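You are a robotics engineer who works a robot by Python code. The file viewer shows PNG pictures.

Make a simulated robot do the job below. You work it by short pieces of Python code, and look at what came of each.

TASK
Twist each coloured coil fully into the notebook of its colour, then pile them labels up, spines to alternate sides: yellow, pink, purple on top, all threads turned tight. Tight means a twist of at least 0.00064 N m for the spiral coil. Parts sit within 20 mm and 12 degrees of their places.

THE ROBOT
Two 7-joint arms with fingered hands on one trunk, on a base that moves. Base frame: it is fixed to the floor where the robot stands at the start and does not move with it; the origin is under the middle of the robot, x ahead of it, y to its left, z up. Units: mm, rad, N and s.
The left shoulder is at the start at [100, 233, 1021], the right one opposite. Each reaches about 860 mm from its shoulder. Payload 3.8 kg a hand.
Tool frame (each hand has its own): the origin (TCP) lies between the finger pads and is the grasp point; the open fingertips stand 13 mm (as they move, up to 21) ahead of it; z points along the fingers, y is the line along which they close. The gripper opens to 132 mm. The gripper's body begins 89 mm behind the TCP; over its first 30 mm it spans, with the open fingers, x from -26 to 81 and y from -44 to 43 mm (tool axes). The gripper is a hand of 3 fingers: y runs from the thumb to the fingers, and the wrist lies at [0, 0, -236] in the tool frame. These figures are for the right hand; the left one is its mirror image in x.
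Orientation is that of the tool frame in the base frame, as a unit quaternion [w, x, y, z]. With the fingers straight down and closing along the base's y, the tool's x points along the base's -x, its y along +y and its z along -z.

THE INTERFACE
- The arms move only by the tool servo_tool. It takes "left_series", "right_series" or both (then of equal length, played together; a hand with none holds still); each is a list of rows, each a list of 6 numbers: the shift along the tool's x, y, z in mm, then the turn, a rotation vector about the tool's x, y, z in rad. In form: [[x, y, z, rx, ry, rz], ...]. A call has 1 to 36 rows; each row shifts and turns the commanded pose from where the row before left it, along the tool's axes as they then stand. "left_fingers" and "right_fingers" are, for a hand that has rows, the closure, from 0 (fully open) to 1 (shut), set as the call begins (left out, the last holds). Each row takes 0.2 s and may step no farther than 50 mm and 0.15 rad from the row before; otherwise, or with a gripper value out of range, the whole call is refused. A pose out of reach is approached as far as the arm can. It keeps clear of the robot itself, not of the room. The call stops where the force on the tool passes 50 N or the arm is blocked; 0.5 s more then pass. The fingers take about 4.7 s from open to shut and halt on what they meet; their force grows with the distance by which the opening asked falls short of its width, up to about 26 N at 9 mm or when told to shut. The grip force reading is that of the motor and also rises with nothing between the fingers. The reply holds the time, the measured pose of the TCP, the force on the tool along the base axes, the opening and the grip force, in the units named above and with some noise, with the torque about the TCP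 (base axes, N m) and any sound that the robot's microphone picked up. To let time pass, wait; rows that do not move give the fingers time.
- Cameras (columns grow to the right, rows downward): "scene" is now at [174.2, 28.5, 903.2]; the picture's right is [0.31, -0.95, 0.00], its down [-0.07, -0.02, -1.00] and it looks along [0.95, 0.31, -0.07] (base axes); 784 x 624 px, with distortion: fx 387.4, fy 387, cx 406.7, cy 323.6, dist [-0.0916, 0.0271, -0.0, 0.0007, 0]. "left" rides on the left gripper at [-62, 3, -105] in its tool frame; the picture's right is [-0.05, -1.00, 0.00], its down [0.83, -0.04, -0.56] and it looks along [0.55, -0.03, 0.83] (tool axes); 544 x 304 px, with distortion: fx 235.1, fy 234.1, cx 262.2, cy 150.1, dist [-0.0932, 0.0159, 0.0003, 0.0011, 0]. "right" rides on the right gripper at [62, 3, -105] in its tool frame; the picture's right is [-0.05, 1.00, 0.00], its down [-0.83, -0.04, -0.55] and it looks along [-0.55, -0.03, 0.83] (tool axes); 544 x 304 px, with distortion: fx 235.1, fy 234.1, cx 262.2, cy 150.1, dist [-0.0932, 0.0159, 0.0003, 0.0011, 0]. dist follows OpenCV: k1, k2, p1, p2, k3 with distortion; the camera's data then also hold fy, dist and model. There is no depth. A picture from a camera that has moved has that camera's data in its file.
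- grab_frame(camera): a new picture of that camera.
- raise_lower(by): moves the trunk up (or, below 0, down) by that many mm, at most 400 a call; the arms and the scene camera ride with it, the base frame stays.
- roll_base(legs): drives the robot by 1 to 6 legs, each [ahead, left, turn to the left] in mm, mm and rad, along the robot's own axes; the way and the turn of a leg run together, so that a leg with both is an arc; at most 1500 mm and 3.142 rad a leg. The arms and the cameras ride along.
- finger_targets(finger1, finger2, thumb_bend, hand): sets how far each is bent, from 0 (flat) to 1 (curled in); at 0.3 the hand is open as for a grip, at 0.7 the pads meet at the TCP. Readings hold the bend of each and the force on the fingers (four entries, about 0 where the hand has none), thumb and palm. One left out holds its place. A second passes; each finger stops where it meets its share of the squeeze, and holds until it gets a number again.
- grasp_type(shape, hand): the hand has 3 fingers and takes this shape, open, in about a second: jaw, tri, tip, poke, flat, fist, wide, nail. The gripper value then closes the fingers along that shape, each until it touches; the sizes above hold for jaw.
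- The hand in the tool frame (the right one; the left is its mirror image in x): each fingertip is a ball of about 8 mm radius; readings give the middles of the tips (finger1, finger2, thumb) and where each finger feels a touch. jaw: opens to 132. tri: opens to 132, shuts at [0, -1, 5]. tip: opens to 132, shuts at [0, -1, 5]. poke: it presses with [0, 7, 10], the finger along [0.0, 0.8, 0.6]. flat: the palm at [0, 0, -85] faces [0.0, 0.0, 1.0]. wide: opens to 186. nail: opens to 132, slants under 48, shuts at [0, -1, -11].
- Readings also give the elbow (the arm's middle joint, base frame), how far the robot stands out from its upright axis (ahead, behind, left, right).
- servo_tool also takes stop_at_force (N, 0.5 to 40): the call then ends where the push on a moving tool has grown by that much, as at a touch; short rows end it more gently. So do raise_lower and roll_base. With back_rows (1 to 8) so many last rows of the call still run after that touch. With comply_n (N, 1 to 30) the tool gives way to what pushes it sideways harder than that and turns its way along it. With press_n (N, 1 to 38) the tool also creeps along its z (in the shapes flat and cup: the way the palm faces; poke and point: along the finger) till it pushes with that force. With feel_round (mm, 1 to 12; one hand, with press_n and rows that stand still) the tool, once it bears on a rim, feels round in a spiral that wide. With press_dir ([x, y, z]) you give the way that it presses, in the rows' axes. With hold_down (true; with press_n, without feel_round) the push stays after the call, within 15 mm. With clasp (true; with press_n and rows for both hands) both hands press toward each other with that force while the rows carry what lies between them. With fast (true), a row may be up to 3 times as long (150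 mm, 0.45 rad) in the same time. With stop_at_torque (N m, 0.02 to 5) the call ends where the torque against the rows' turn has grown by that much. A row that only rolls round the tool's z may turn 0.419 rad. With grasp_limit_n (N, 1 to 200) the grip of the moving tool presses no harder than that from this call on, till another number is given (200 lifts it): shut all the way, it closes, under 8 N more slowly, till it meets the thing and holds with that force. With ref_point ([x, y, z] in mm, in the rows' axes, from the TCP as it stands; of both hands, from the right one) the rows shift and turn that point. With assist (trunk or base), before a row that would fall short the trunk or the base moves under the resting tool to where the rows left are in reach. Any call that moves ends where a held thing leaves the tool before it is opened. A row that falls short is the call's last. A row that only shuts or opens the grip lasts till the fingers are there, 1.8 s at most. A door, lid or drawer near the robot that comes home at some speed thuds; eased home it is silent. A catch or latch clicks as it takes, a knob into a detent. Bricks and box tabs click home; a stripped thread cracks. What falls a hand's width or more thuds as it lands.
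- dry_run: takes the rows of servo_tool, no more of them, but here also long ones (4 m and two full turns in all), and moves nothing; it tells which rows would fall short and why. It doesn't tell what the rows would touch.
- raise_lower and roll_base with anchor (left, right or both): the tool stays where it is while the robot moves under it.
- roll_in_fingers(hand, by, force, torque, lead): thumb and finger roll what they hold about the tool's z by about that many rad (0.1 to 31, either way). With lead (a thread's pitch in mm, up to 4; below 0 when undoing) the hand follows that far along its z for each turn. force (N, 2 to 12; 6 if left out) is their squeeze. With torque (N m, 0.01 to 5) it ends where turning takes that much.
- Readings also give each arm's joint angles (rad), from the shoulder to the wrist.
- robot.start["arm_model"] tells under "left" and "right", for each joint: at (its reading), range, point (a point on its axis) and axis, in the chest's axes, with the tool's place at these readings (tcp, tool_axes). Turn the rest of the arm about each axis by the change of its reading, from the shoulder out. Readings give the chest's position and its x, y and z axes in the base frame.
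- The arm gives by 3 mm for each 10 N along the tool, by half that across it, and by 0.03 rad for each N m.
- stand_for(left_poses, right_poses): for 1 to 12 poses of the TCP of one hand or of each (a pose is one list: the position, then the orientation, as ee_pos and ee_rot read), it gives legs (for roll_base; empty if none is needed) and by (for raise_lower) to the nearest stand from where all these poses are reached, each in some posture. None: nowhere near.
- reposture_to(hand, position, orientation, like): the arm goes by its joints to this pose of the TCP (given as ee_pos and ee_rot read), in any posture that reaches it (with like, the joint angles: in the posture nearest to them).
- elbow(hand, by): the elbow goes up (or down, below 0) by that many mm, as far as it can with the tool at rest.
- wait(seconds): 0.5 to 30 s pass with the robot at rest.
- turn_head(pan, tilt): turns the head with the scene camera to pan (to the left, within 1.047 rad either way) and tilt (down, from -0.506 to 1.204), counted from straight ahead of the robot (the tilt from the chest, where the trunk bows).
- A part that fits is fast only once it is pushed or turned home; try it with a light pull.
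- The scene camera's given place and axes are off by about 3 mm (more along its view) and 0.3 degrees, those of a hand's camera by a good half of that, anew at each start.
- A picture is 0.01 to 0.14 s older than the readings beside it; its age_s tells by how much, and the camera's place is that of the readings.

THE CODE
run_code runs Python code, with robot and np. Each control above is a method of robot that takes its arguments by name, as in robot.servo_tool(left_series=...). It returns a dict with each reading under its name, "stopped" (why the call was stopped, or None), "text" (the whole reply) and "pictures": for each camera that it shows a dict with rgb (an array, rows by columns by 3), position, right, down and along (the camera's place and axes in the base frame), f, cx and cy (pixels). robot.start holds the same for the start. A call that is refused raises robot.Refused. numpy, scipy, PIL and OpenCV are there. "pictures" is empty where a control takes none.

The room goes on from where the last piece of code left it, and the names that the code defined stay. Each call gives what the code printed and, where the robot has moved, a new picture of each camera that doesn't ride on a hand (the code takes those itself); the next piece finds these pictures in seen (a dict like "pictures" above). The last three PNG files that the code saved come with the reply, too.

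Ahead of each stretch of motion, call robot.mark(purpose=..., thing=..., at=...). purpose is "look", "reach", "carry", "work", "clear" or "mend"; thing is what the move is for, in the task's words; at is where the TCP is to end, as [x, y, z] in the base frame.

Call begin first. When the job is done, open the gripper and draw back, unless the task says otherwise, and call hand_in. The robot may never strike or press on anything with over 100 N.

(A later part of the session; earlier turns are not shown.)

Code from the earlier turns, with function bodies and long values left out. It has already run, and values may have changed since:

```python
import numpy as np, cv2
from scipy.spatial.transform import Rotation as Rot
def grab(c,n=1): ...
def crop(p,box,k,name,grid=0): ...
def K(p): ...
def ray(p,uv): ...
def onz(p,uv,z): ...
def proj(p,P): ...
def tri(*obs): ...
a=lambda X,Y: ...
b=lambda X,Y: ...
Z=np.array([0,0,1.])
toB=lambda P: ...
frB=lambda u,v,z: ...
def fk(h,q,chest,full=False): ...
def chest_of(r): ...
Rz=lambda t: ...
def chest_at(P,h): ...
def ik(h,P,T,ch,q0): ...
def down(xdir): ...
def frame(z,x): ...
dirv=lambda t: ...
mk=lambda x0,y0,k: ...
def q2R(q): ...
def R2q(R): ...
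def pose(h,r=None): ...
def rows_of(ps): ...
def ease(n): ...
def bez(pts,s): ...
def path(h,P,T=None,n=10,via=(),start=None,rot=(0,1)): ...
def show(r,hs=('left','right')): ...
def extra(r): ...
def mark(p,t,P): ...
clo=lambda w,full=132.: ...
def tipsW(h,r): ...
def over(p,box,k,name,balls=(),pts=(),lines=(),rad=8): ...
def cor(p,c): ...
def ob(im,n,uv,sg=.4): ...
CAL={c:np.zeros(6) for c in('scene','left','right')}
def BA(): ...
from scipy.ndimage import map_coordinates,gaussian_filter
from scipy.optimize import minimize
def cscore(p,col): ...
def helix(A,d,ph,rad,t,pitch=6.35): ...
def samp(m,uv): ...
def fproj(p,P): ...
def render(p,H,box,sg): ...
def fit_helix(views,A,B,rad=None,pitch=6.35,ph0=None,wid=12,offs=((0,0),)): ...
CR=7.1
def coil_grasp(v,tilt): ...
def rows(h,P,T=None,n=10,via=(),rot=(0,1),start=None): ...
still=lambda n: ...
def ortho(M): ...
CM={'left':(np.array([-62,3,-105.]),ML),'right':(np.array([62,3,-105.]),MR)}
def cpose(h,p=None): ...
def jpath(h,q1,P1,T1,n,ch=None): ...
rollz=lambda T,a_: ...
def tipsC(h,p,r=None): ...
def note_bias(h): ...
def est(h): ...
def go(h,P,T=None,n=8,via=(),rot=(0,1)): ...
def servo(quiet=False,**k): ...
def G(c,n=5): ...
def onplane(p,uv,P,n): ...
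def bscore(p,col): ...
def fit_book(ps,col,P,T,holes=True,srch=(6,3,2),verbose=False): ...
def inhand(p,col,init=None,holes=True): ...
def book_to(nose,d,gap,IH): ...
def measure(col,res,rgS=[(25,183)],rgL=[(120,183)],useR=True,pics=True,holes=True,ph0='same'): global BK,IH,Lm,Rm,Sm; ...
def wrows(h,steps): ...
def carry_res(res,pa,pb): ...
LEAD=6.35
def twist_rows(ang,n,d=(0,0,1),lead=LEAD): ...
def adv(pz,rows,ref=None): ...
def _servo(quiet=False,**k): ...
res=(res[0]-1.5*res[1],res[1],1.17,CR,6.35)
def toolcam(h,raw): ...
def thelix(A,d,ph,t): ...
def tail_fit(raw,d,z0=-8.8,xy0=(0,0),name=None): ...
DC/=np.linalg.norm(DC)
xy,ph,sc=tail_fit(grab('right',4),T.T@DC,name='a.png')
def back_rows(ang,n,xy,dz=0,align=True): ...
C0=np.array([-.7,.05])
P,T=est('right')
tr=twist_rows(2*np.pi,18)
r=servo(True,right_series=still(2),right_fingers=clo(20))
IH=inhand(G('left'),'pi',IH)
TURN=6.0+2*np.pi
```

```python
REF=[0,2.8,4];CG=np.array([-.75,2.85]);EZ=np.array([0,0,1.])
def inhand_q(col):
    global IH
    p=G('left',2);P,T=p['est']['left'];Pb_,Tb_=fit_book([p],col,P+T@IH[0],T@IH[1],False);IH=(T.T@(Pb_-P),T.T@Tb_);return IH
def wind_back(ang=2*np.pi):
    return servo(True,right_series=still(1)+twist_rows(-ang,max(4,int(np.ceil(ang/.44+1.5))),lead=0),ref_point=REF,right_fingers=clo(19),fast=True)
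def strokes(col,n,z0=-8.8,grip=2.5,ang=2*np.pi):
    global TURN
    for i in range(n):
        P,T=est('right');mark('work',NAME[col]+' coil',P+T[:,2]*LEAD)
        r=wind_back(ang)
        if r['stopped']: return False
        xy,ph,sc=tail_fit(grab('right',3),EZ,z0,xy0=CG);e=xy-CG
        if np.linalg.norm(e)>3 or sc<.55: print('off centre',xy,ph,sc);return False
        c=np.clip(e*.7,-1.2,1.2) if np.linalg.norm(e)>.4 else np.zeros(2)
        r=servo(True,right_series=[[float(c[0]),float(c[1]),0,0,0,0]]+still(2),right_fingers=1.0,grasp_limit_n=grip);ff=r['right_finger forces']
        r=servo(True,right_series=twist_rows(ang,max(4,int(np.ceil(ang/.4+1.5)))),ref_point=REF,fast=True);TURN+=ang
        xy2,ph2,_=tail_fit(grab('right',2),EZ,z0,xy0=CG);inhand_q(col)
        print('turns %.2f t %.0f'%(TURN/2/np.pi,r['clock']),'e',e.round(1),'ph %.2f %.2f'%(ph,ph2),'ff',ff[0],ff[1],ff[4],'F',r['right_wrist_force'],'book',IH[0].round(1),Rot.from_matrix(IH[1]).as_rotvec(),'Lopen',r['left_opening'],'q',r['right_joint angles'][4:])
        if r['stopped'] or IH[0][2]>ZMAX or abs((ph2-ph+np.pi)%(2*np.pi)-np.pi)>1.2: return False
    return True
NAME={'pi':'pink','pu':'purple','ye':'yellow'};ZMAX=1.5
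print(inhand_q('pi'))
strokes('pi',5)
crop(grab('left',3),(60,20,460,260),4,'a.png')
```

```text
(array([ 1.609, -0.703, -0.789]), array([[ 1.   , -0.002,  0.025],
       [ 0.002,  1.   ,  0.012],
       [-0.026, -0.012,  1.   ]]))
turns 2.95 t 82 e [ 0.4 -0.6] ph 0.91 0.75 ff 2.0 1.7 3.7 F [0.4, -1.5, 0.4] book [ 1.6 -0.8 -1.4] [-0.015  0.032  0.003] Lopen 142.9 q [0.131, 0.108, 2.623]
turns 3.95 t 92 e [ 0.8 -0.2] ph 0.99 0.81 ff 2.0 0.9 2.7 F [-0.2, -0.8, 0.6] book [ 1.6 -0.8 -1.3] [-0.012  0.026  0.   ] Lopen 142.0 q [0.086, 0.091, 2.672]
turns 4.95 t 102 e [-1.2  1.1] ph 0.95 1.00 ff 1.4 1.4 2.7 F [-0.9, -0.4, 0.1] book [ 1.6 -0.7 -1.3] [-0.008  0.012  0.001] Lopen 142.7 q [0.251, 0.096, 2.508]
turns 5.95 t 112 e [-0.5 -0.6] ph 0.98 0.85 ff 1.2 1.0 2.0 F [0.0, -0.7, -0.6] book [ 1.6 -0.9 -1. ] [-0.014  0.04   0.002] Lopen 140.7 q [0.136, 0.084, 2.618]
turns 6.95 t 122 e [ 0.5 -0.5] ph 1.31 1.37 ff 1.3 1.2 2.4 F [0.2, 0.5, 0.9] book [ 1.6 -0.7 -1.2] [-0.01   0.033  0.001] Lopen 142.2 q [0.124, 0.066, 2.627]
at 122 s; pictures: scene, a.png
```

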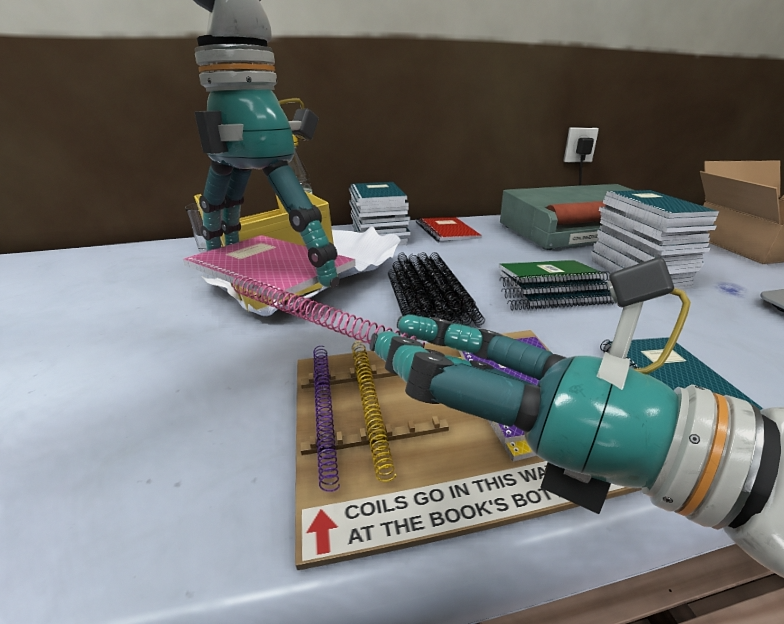

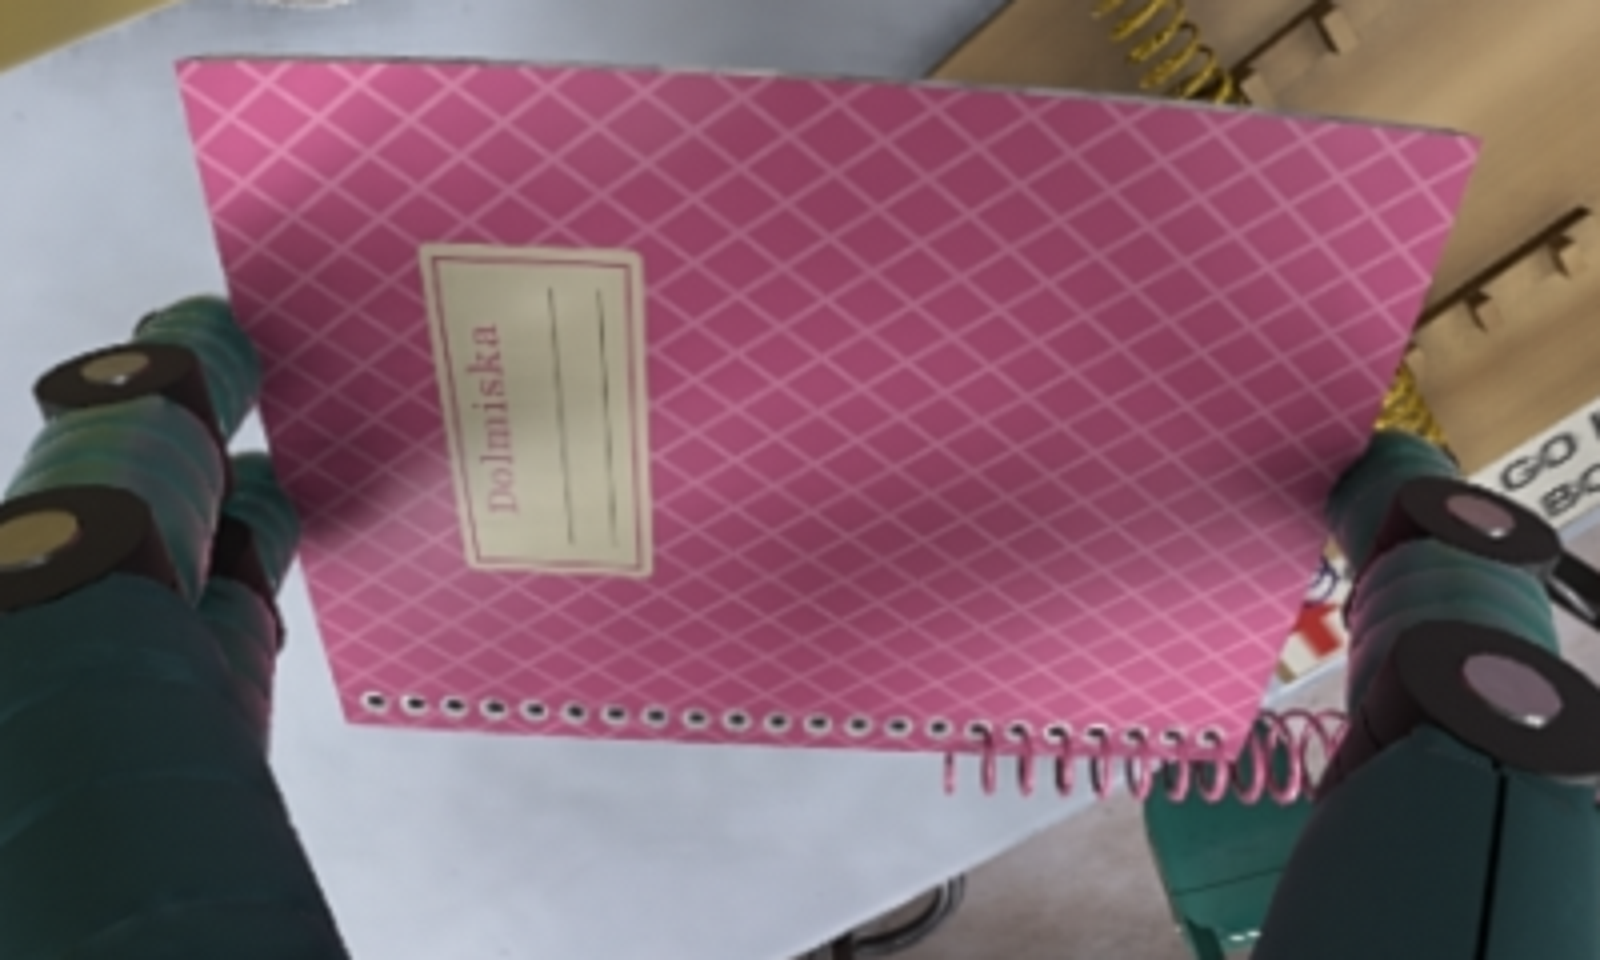

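```python
strokes('pi',12)
crop(grab('left',3),(60,20,460,260),4,'a.png');crop(grab('scene',3),(160,200,460,380),5,'b.png')
```

```text
turns 7.95 t 132 e [ 0.2 -0.3] ph 1.06 0.97 ff 1.0 1.4 2.5 F [-0.1, -0.5, -0.1] book [ 1.5 -0.9 -1.1] [-0.016  0.043  0.003] Lopen 142.1 q [0.178, 0.058, 2.573]
turns 8.95 t 142 e [0.1 0.2] ph 1.35 1.35 ff 1.4 1.3 2.5 F [-0.3, 0.5, 0.0] book [ 1.6 -1.2 -0.8] [-0.013  0.033  0.002] Lopen 140.4 q [-0.082, 0.058, 2.827]
turns 9.95 t 152 e [-2.   0.6] ph 1.32 1.38 ff 1.0 1.7 2.5 F [0.5, 0.6, -0.8] book [ 1.5 -0.8 -0.8] [-0.01   0.014  0.001] Lopen 141.8 q [0.223, 0.054, 2.52]
turns 10.95 t 162 e [ 0.6 -0.1] ph 1.33 1.30 ff 2.3 1.5 3.9 F [-0.2, -0.1, 0.6] book [ 1.5 -1.2 -0.9] [-0.016  0.027  0.002] Lopen 141.8 q [0.117, 0.044, 2.615]
turns 11.95 t 172 e [ 0.1 -0.4] ph 1.31 1.30 ff 2.5 1.1 3.6 F [-0.5, -0.1, 0.3] book [ 1.6 -0.8 -0.8] [-0.011  0.016  0.002] Lopen 141.1 q [-0.035, 0.04, 2.768]
turns 12.95 t 182 e [-0.6  1.5] ph 1.30 1.37 ff 1.2 1.1 2.0 F [-0.3, -0.6, -0.1] book [ 1.6 -0.6 -0.7] [-0.007  0.027  0.002] Lopen 140.4 q [0.424, 0.03, 2.313]
turns 13.95 t 191 e [-0.  -0.8] ph 1.34 1.30 ff 1.5 1.3 2.5 F [-0.2, -0.1, 0.0] book [ 1.6 -0.4 -0.7] [-0.006  0.023  0.002] Lopen 140.7 q [0.058, 0.023, 2.672]
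turns 14.95 t 202 e [0.2 0.1] ph 1.38 1.37 ff 2.8 1.0 3.6 F [0.6, 0.5, 0.1] book [ 1.6 -0.2 -0.4] [-0.002  0.023  0.002] Lopen 140.1 q [-0.106, 0.016, 2.833]
turns 15.95 t 212 e [-0.7  0.8] ph 1.30 1.38 ff 1.8 1.0 2.2 F [0.3, 0.0, 0.7] book [ 1.6 -0.1 -0.1] [-0.002  0.015  0.003] Lopen 139.2 q [0.567, 0.012, 2.171]
turns 16.95 t 222 e [ 0.6 -0.6] ph 1.31 1.40 ff 2.5 1.4 3.5 F [1.0, -0.7, 0.3] book [ 1.6 -0.4 -0.5] [-0.008  0.019  0.002] Lopen 141.3 q [0.419, 0.009, 2.314]
turns 17.95 t 231 e [-2.6  1. ] ph 1.33 1.43 ff 1.3 0.9 1.6 F [0.8, 0.1, 0.3] book [ 1.6 -0.5 -0.1] [-0.006 -0.003  0.003] Lopen 141.5 q [1.204, 0.047, 1.543]
turns 18.95 t 242 e [-0.4  0.1] ph 1.39 1.38 ff 1.7 1.1 2.5 F [0.8, 0.2, -0.2] book [ 1.7 -0.8 -0.3] [ 0.    -0.015  0.002] Lopen 141.7 q [1.323, 0.04, 1.426]
at 242 s; pictures: scene, a.png, b.png
```

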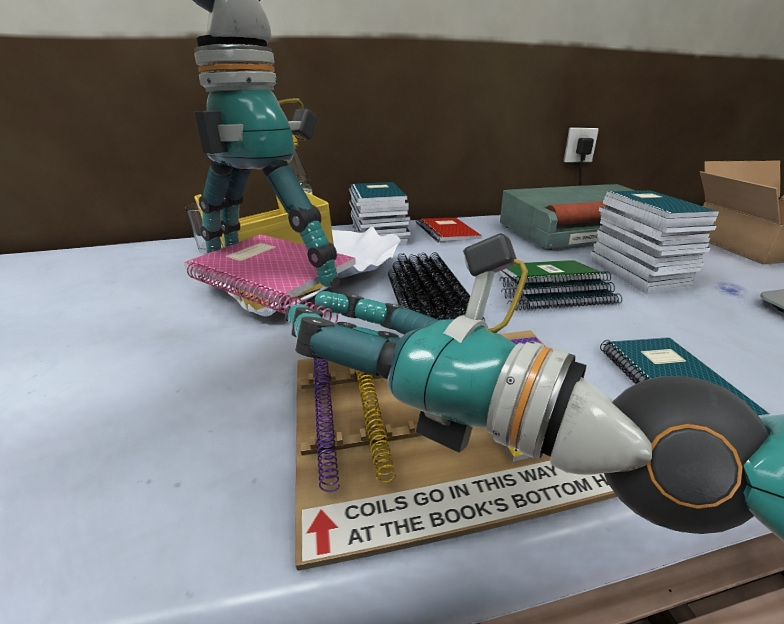

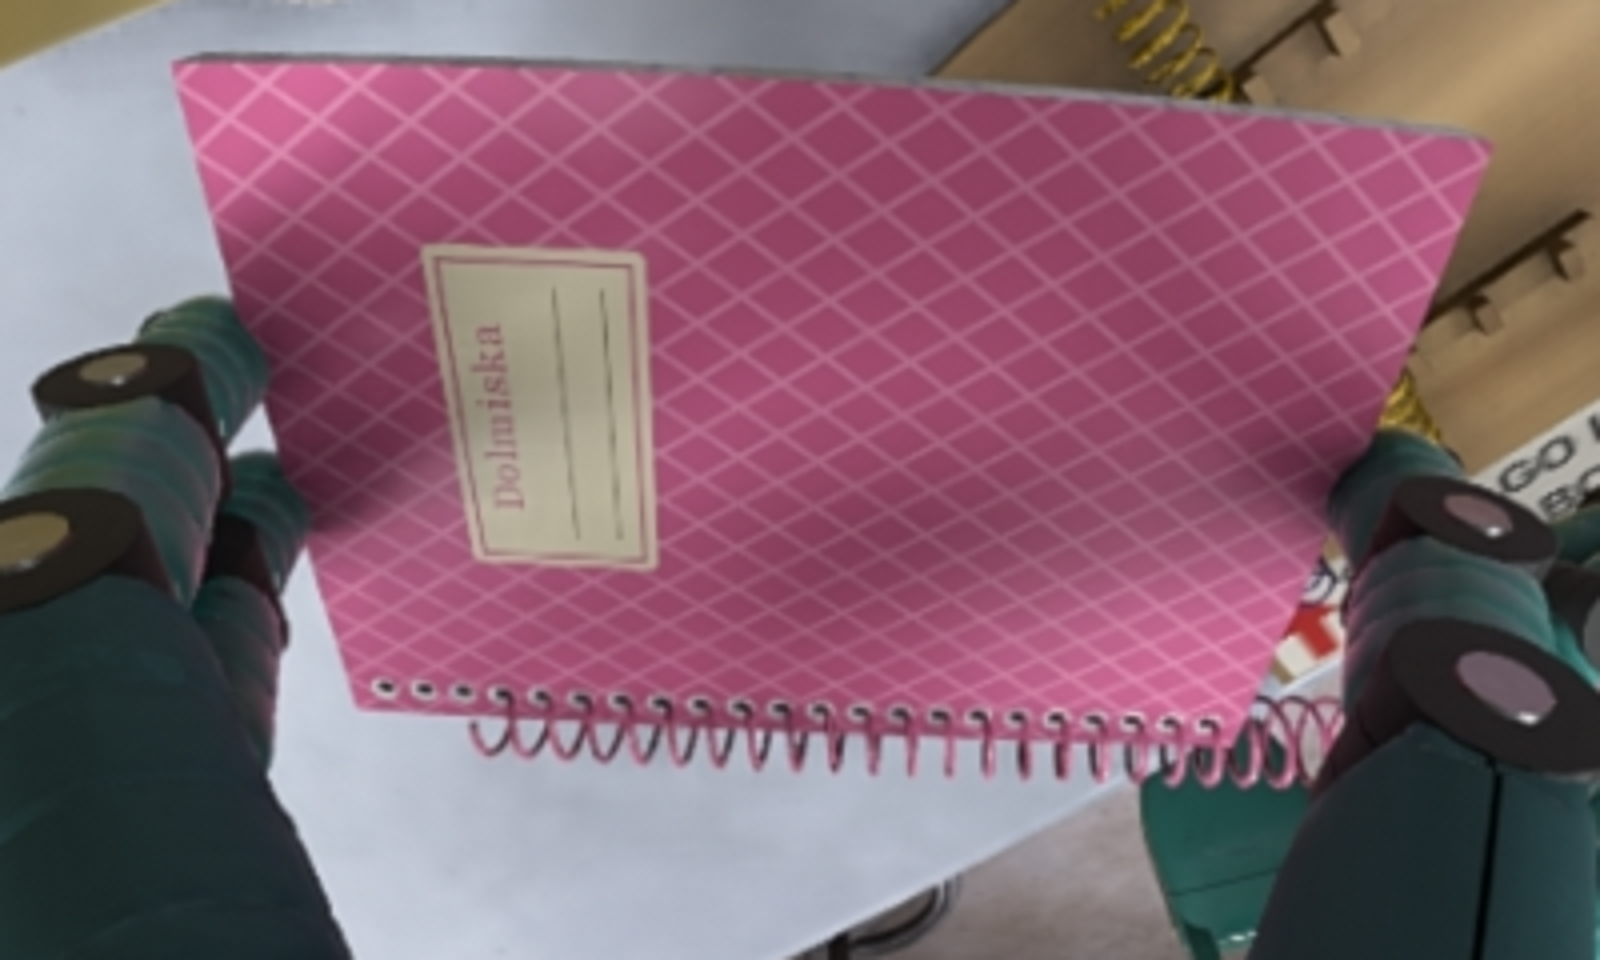

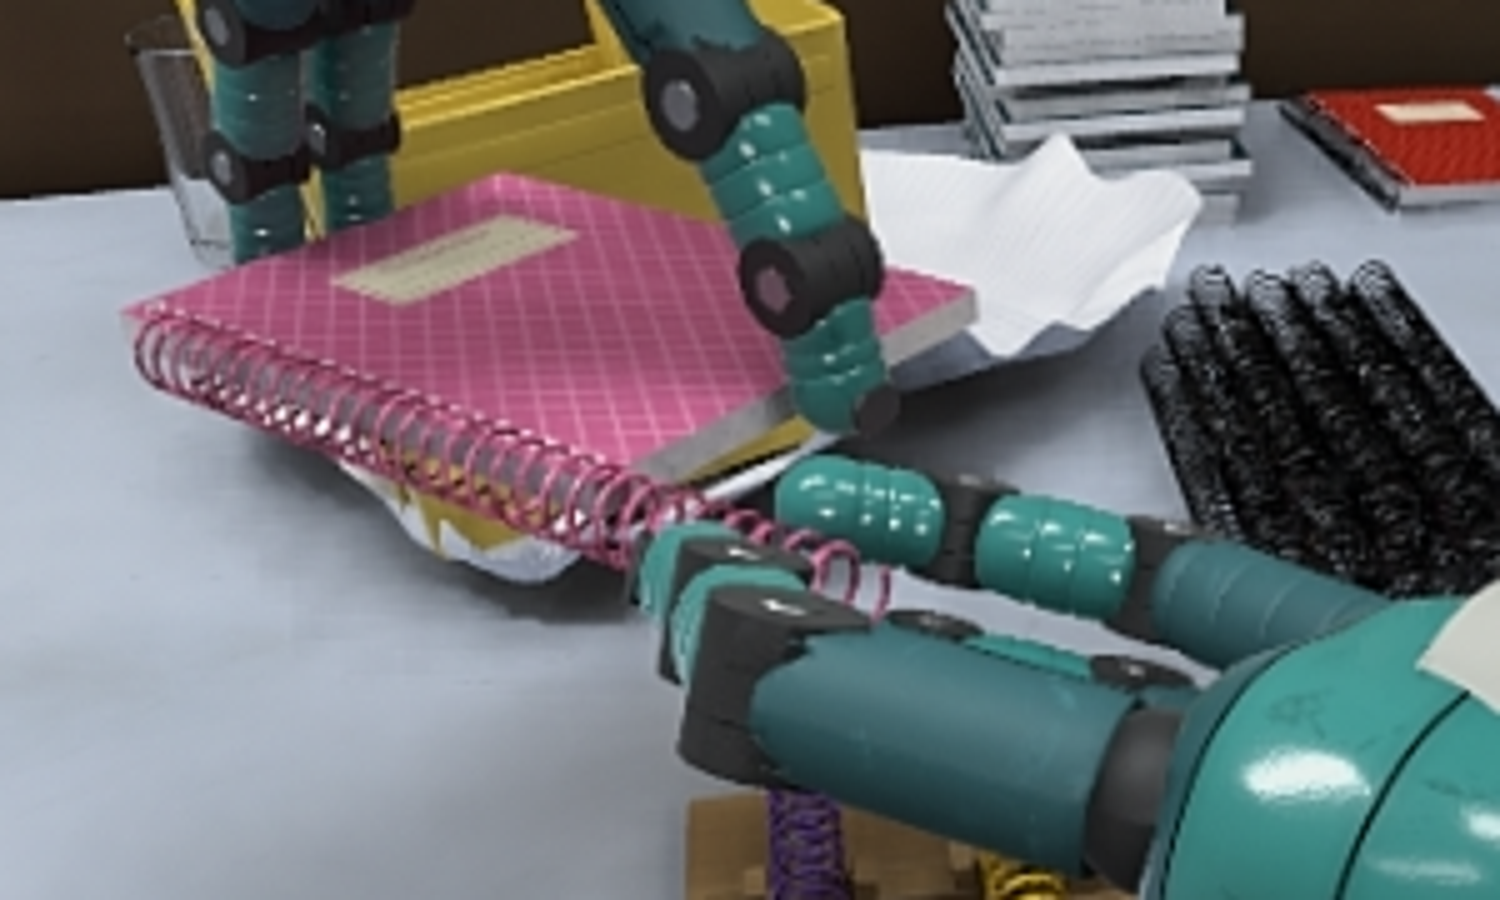

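```python
ok=strokes('pi',1)
if ok: ok=strokes('pi',1,grip=1.0)
print(ok)
crop(grab('left',3),(120,160,420,230),5,'a.png');crop(grab('scene',3),(160,200,460,380),5,'b.png');crop(grab('right',3),(200,40,340,180),6,'c.png')
```

```text
turns 19.95 t 252 e [-0.2  0.6] ph 1.38 1.36 ff 2.2 1.1 2.9 F [0.4, -0.1, -0.5] book [ 1.7 -0.   0.3] [ 0.005 -0.03   0.002] Lopen 139.3 q [1.546, 0.105, 1.25]
turns 20.95 t 262 e [-0.4 -1.1] ph 1.38 1.38 ff 2.2 0.5 2.4 F [0.4, -1.6, 0.4] book [ 1.5 -0.3  0.5] [ 0.007 -0.029  0.002] Lopen 139.7 q [1.738, -0.012, 0.963]
True
at 262 s; pictures: scene, a.png, b.png, c.png
```

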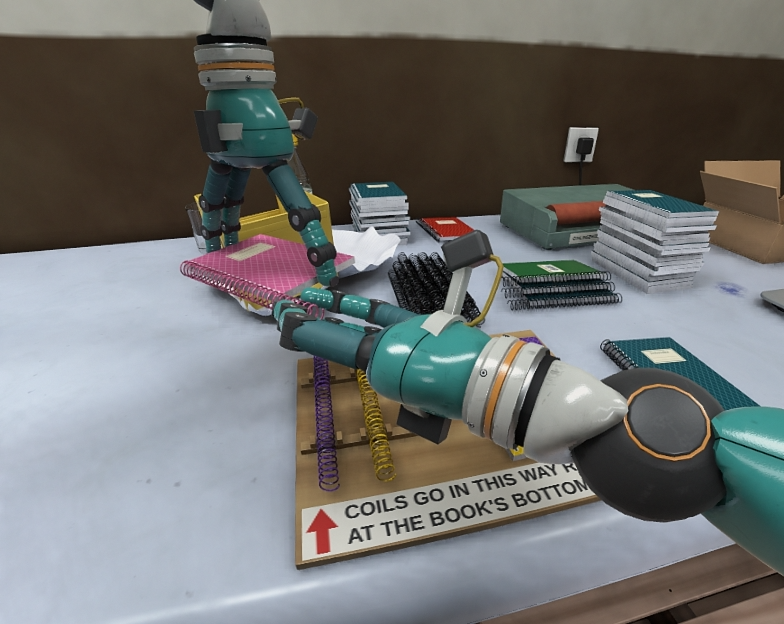

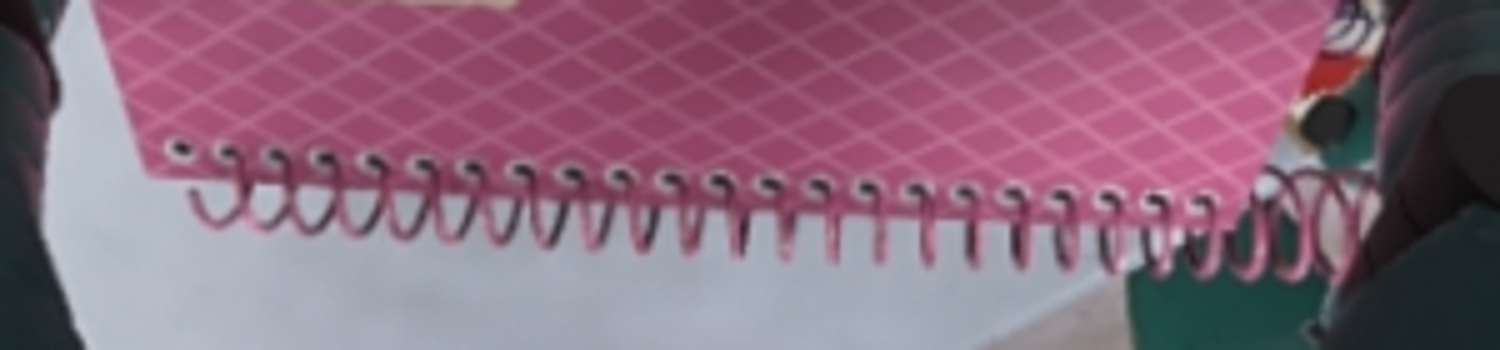

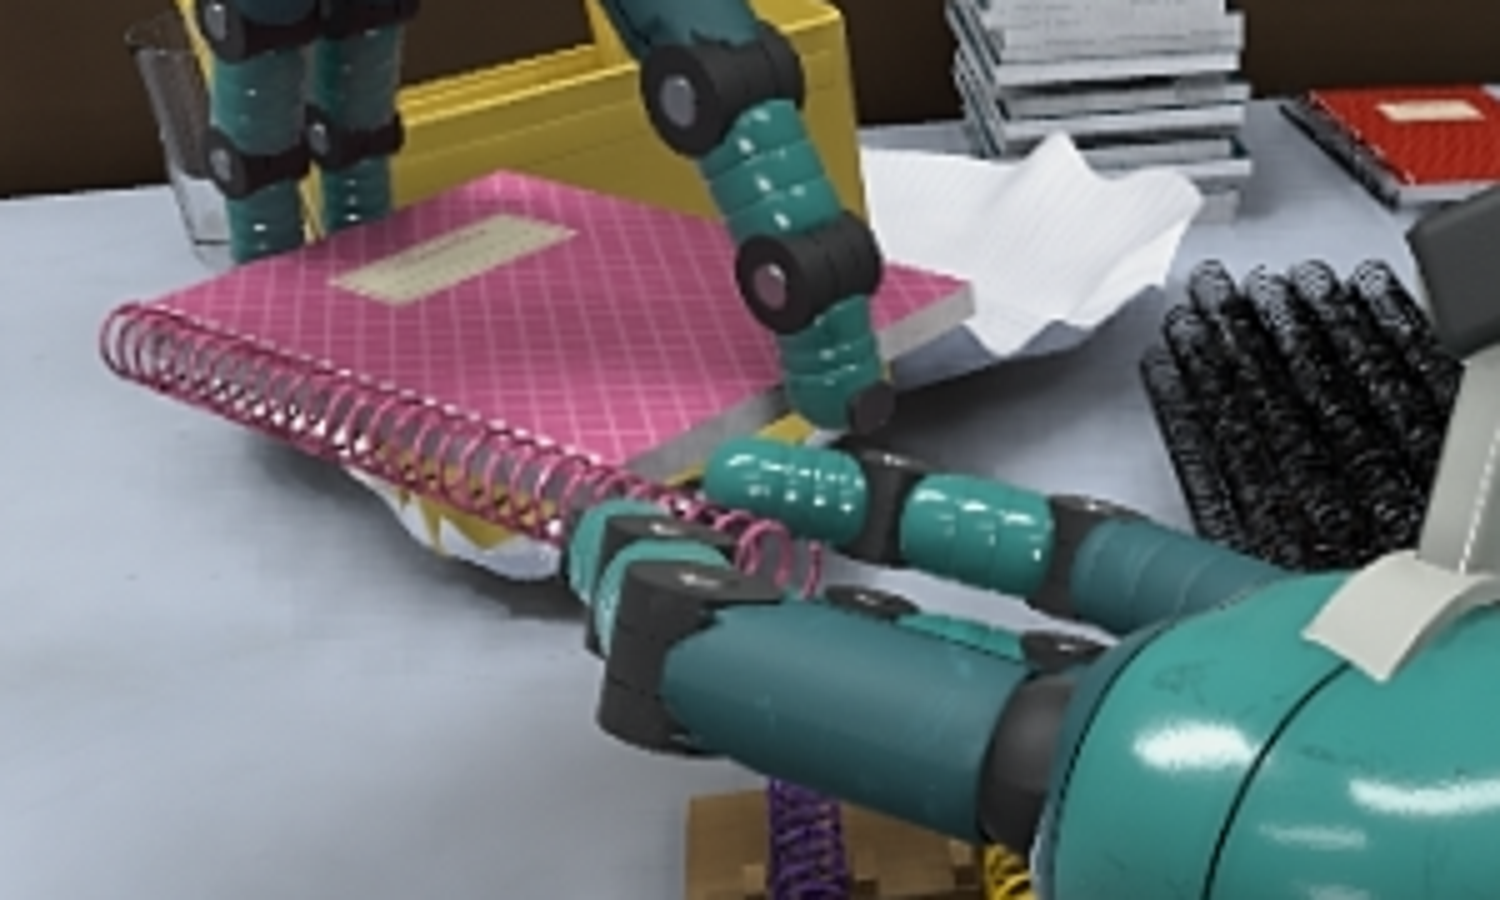

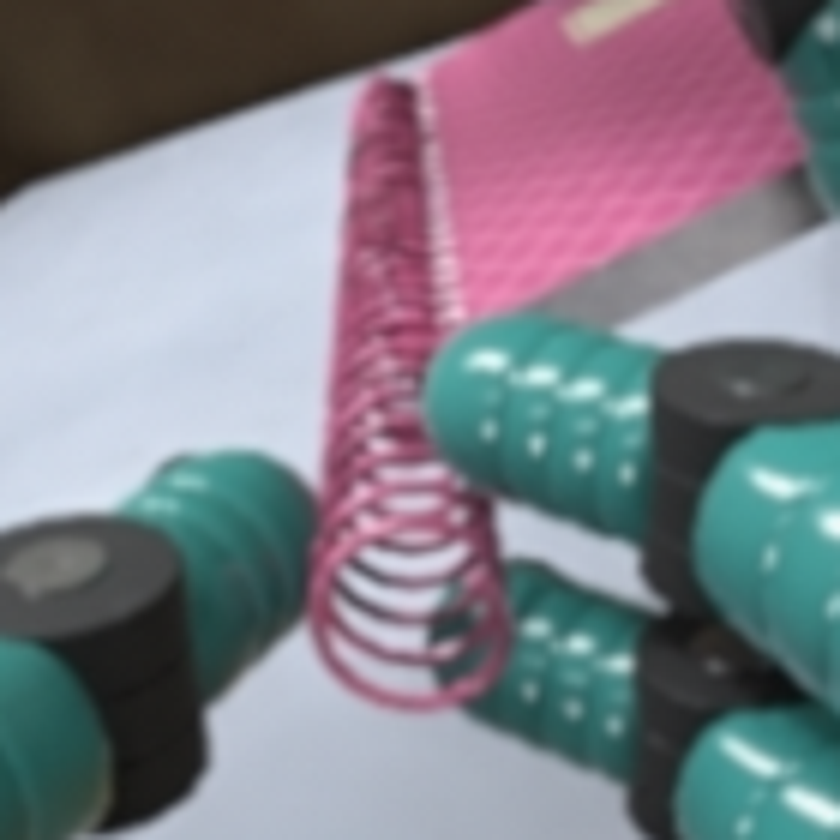

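```python
def regrip(grip,z0=-8.8,up=0.):
    r=wind_back()
    xy,ph,sc=tail_fit(grab('right',3),EZ,z0,xy0=CG);e=xy-CG;print('e',e,ph,sc);assert np.linalg.norm(e)<3
    c=np.clip(e*.7,-1.2,1.2)+(est('right')[1].T@(up*Z))[:2]
    r=servo(True,right_series=[[float(c[0]),float(c[1]),0,0,0,0]]+still(2),right_fingers=1.0,grasp_limit_n=grip);print(r['right_finger forces'],r['right_joint angles'],r['right joints allow a turn about the tool\'s z of'])
P,T=est('right');mark('work','pink coil',P+T[:,2]*LEAD)
regrip(1.0,up=.6)
Tq=pose('right')[1]
r=servo(right_series=twist_rows(2*np.pi,26),ref_point=REF,fast=True,stop_at_torque=0.03)
print('turned',Rot.from_matrix(Tq.T@pose('right')[1]).as_rotvec()[2]%(2*np.pi),tail_fit(grab('right',3),EZ,xy0=CG),inhand_q('pi'))
crop(grab('left',3),(120,160,420,230),5,'a.png');crop(grab('scene',3),(160,200,460,380),5,'b.png');crop(grab('right',3),(200,40,340,180),6,'c.png')
```

```text
e [-0.476  0.513] 1.32241278971321 0.8
[0.8, 0.6, 0.0, 0.0, 0.7, 0.0] [0.703, 0.471, -0.97, 1.751, -1.564, 0.07, -2.063] [6.283, -2.269]
t 274.0 stopped None
  right P [587.5, 234.1, 893.1] q [0.605, -0.589, -0.395, -0.363] F [0.7, 0.1, -0.1] M [-0.02, 0.0, 0.02] open 8.9 grip 0.9 ff [0.7, 0.7, 0.0, 0.0, 1.0, 0.1] 
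      tips [[11.9, 12.5, 4.4], [-12.6, 12.4, 4.4], [-0.1, -12.4, 3.8]] J [0.775, 0.494, -1.045, 1.735, 1.44, 0.003, 1.278]
  >> left_touch: [[-12.4, 72.8, 1.5], [11.3, 73.2, 1.9], [-0.1, -72.0, 0.9]]
  >> right_touch: [[6.0, 7.9, 5.0], [-7.5, 6.9, 4.7], [0.0, -5.2, 4.0]]
  >> right joints allow a turn about the tool's z of: [3.142, -6.283]
turned 0.0058396193597903805 (array([-1.612,  2.482]), 2.9371552296899734, 0.63) (array([1.474, 0.296, 0.294]), array([[ 1.   , -0.   , -0.026],
       [ 0.   ,  1.   , -0.012],
       [ 0.026,  0.012,  1.   ]]))
at 274 s; pictures: scene, a.png, b.png, c.png
```

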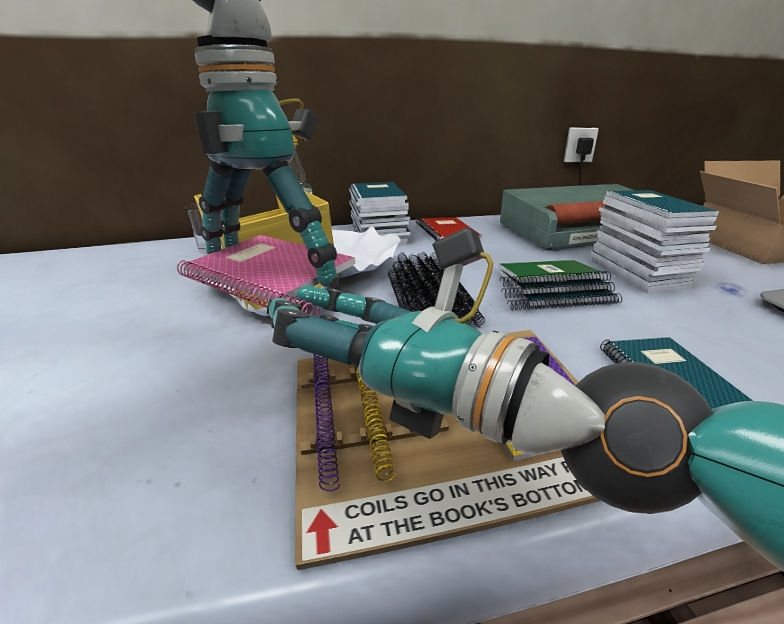

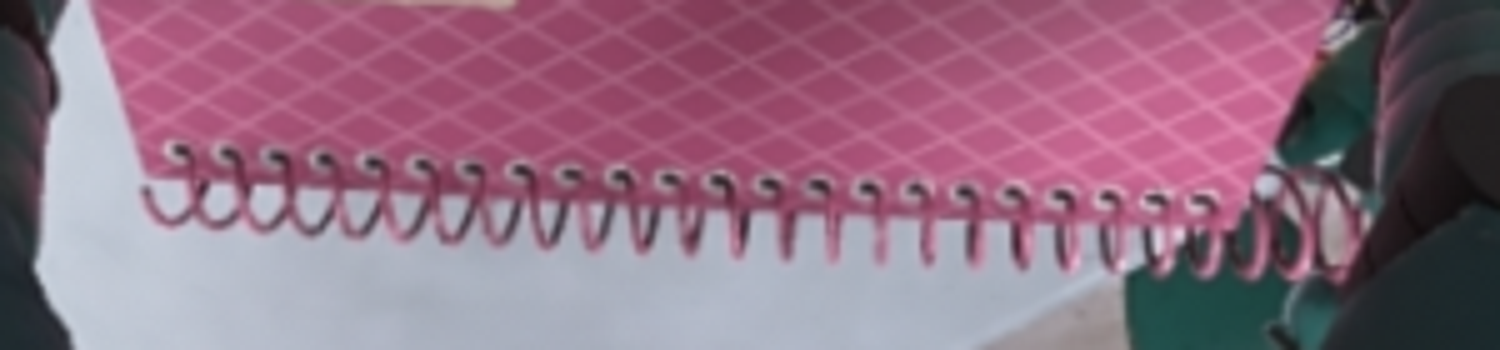

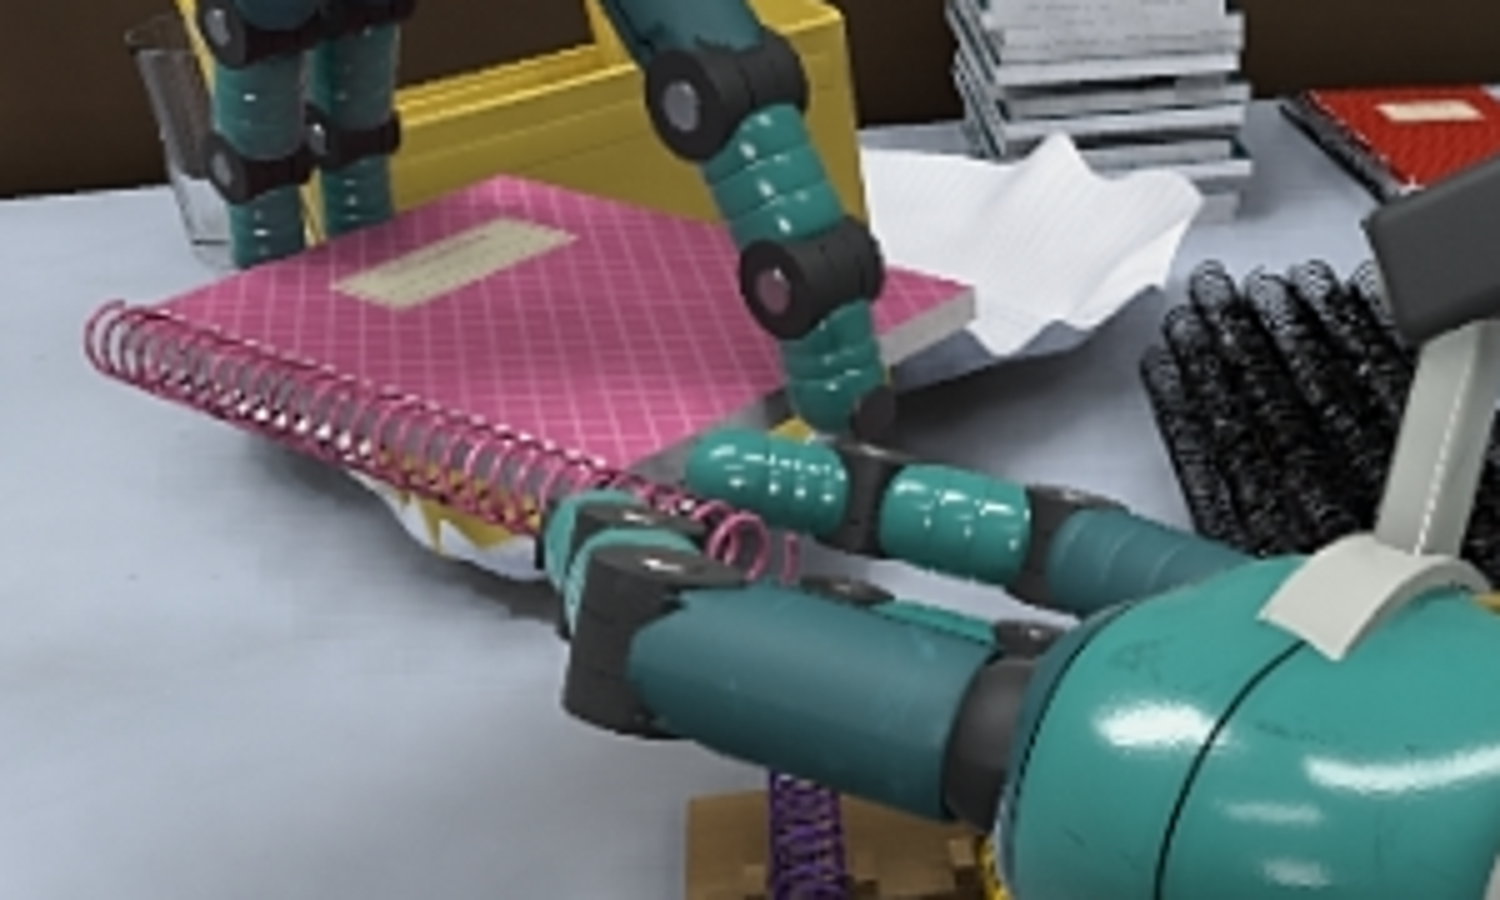

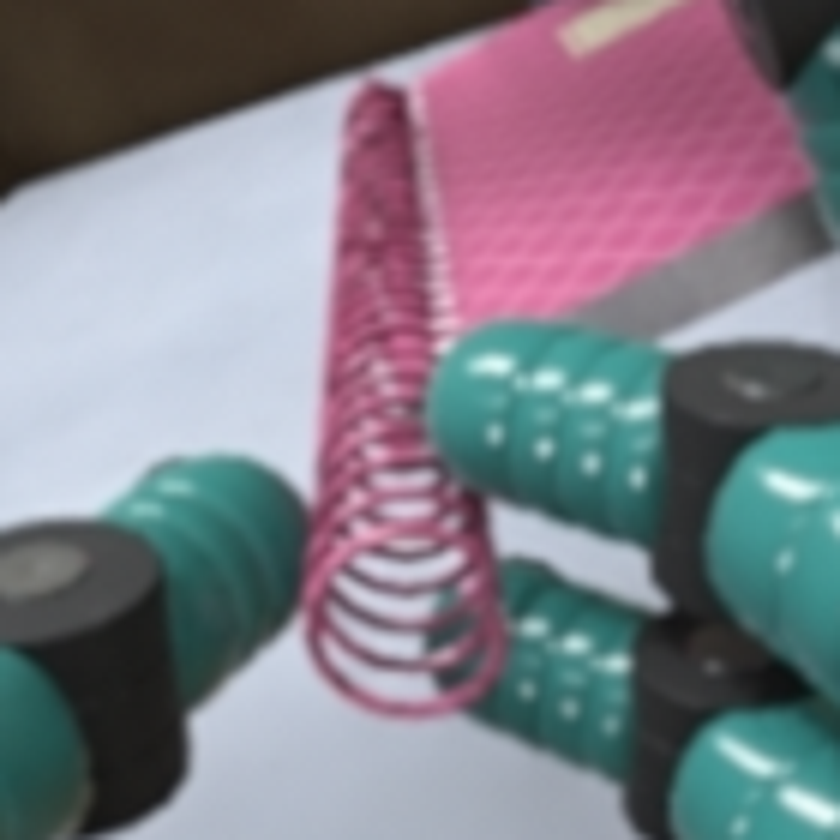

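```python
TURN+=2*np.pi
Tq=pose('right')[1]
r=servo(right_series=twist_rows(2.9,13),ref_point=REF,fast=True,stop_at_torque=0.03)
print('turned',Rot.from_matrix(Tq.T@pose('right')[1]).as_rotvec()[2]%(2*np.pi),tail_fit(grab('right',3),EZ,xy0=CG),inhand_q('pi'))
def views():
    crop(grab('left',3),(120,160,420,230),5,'a.png');crop(grab('scene',3),(160,230,360,350),7,'b.png');crop(grab('right',3),(200,40,340,180),5,'c.png')
views()
```

```text
t 277.1 stopped None
  right P [591.1, 239.4, 891.0] q [0.435, -0.462, 0.538, 0.556] F [0.8, -1.2, -0.1] M [-0.01, 0.01, 0.0] open 9.0 grip 0.9 ff [0.5, 0.7, 0.0, 0.1, 1.2, 0.1] 
      tips [[11.9, 13.0, 6.3], [-12.6, 12.4, 4.4], [-0.1, -12.4, 3.8]] J [0.782, 0.483, -1.035, 1.716, 2.587, -0.009, 3.03]
  >> left_touch: [[-12.0, 73.0, 1.0], [12.0, 73.2, 2.3], [-0.2, -72.3, 1.1]]
  >> right_touch: [[5.7, 7.7, 5.5], [-6.1, 6.2, 5.7], [0.0, -5.6, 3.6]]
  >> right joints allow a turn about the tool's z of: [0.175, -6.283]
turned 2.89932279214336 (array([-0.807,  2.101]), 4.372763008192468, 0.57) (array([1.675, 0.231, 0.616]), array([[ 0.999, -0.003, -0.033],
       [ 0.003,  1.   , -0.008],
       [ 0.033,  0.007,  0.999]]))
at 277 s; pictures: scene, a.png, b.png, c.png
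```

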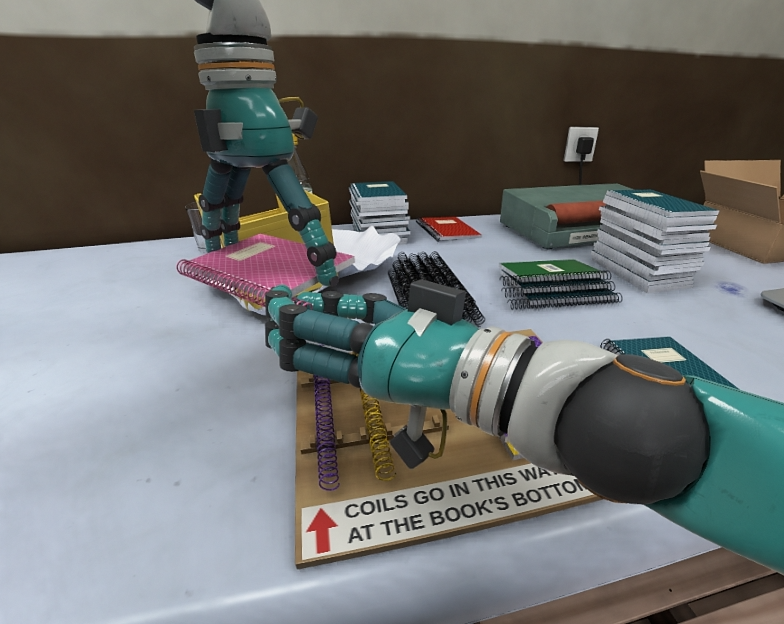

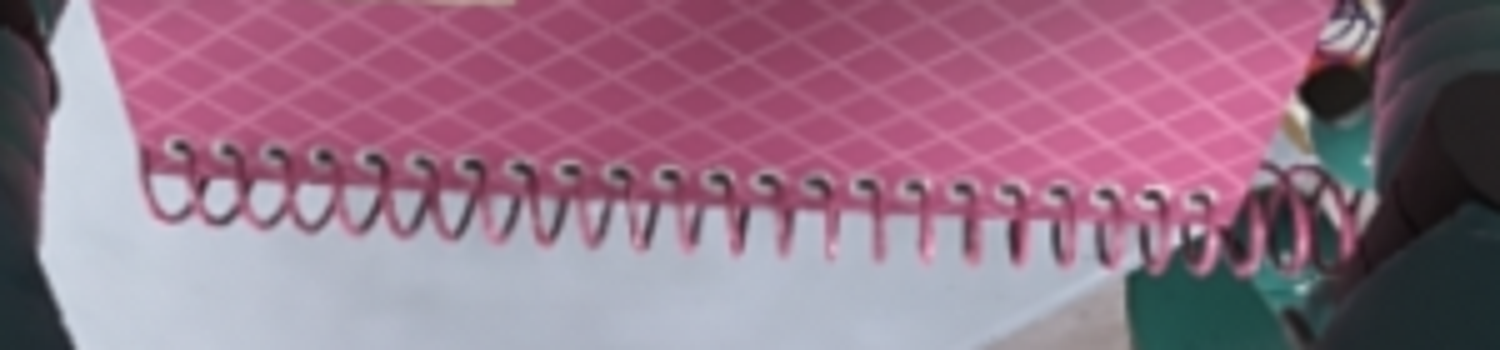

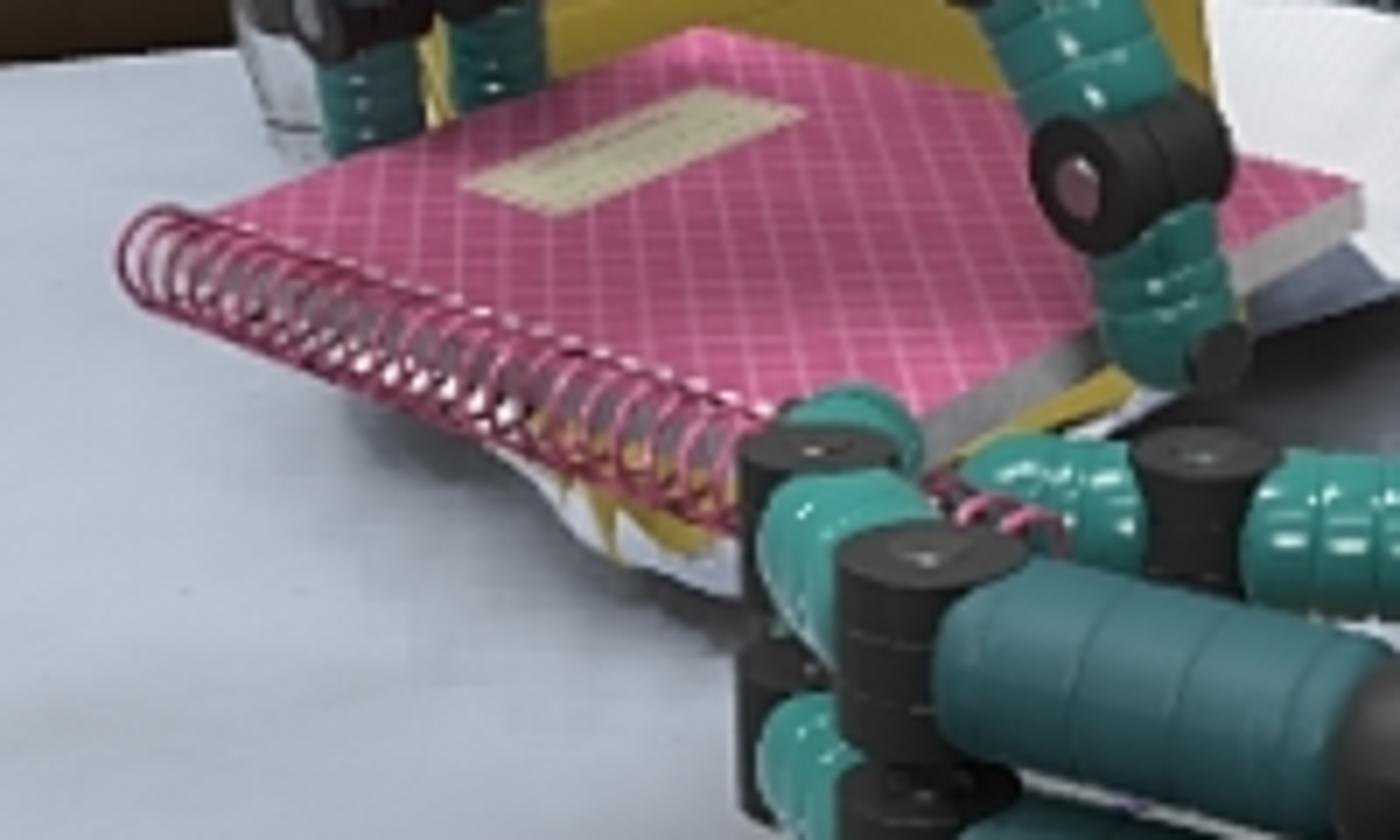

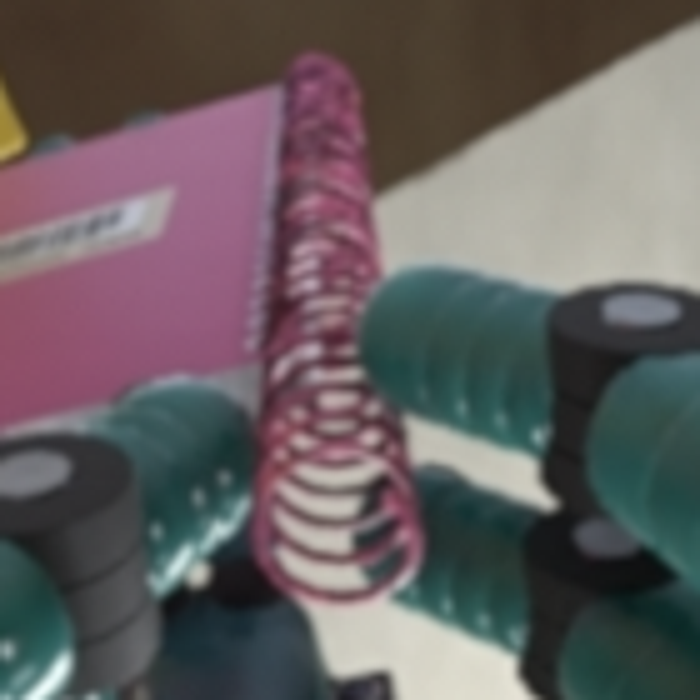

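```python
TURN+=2.9
br=still(1)+twist_rows(-2*np.pi,16,lead=3.0)
r=servo(True,right_series=br,ref_point=REF,right_fingers=clo(19),fast=True)
Ra=grab('right',5);La=grab('left',5);Sa=grab('scene',5)
xy,ph,sc=tail_fit(Ra,EZ,-5.8,xy0=CG,name='a.png');print(xy-CG,ph,sc)
crop(Ra,(215,95,315,170),10,'b.png');crop(Sa,(160,230,360,350),7,'c.png')
```

```text
[-0.475 -1.363] 1.4914885462862413 0.66
at 281 s; pictures: scene, a.png, b.png, c.png
```

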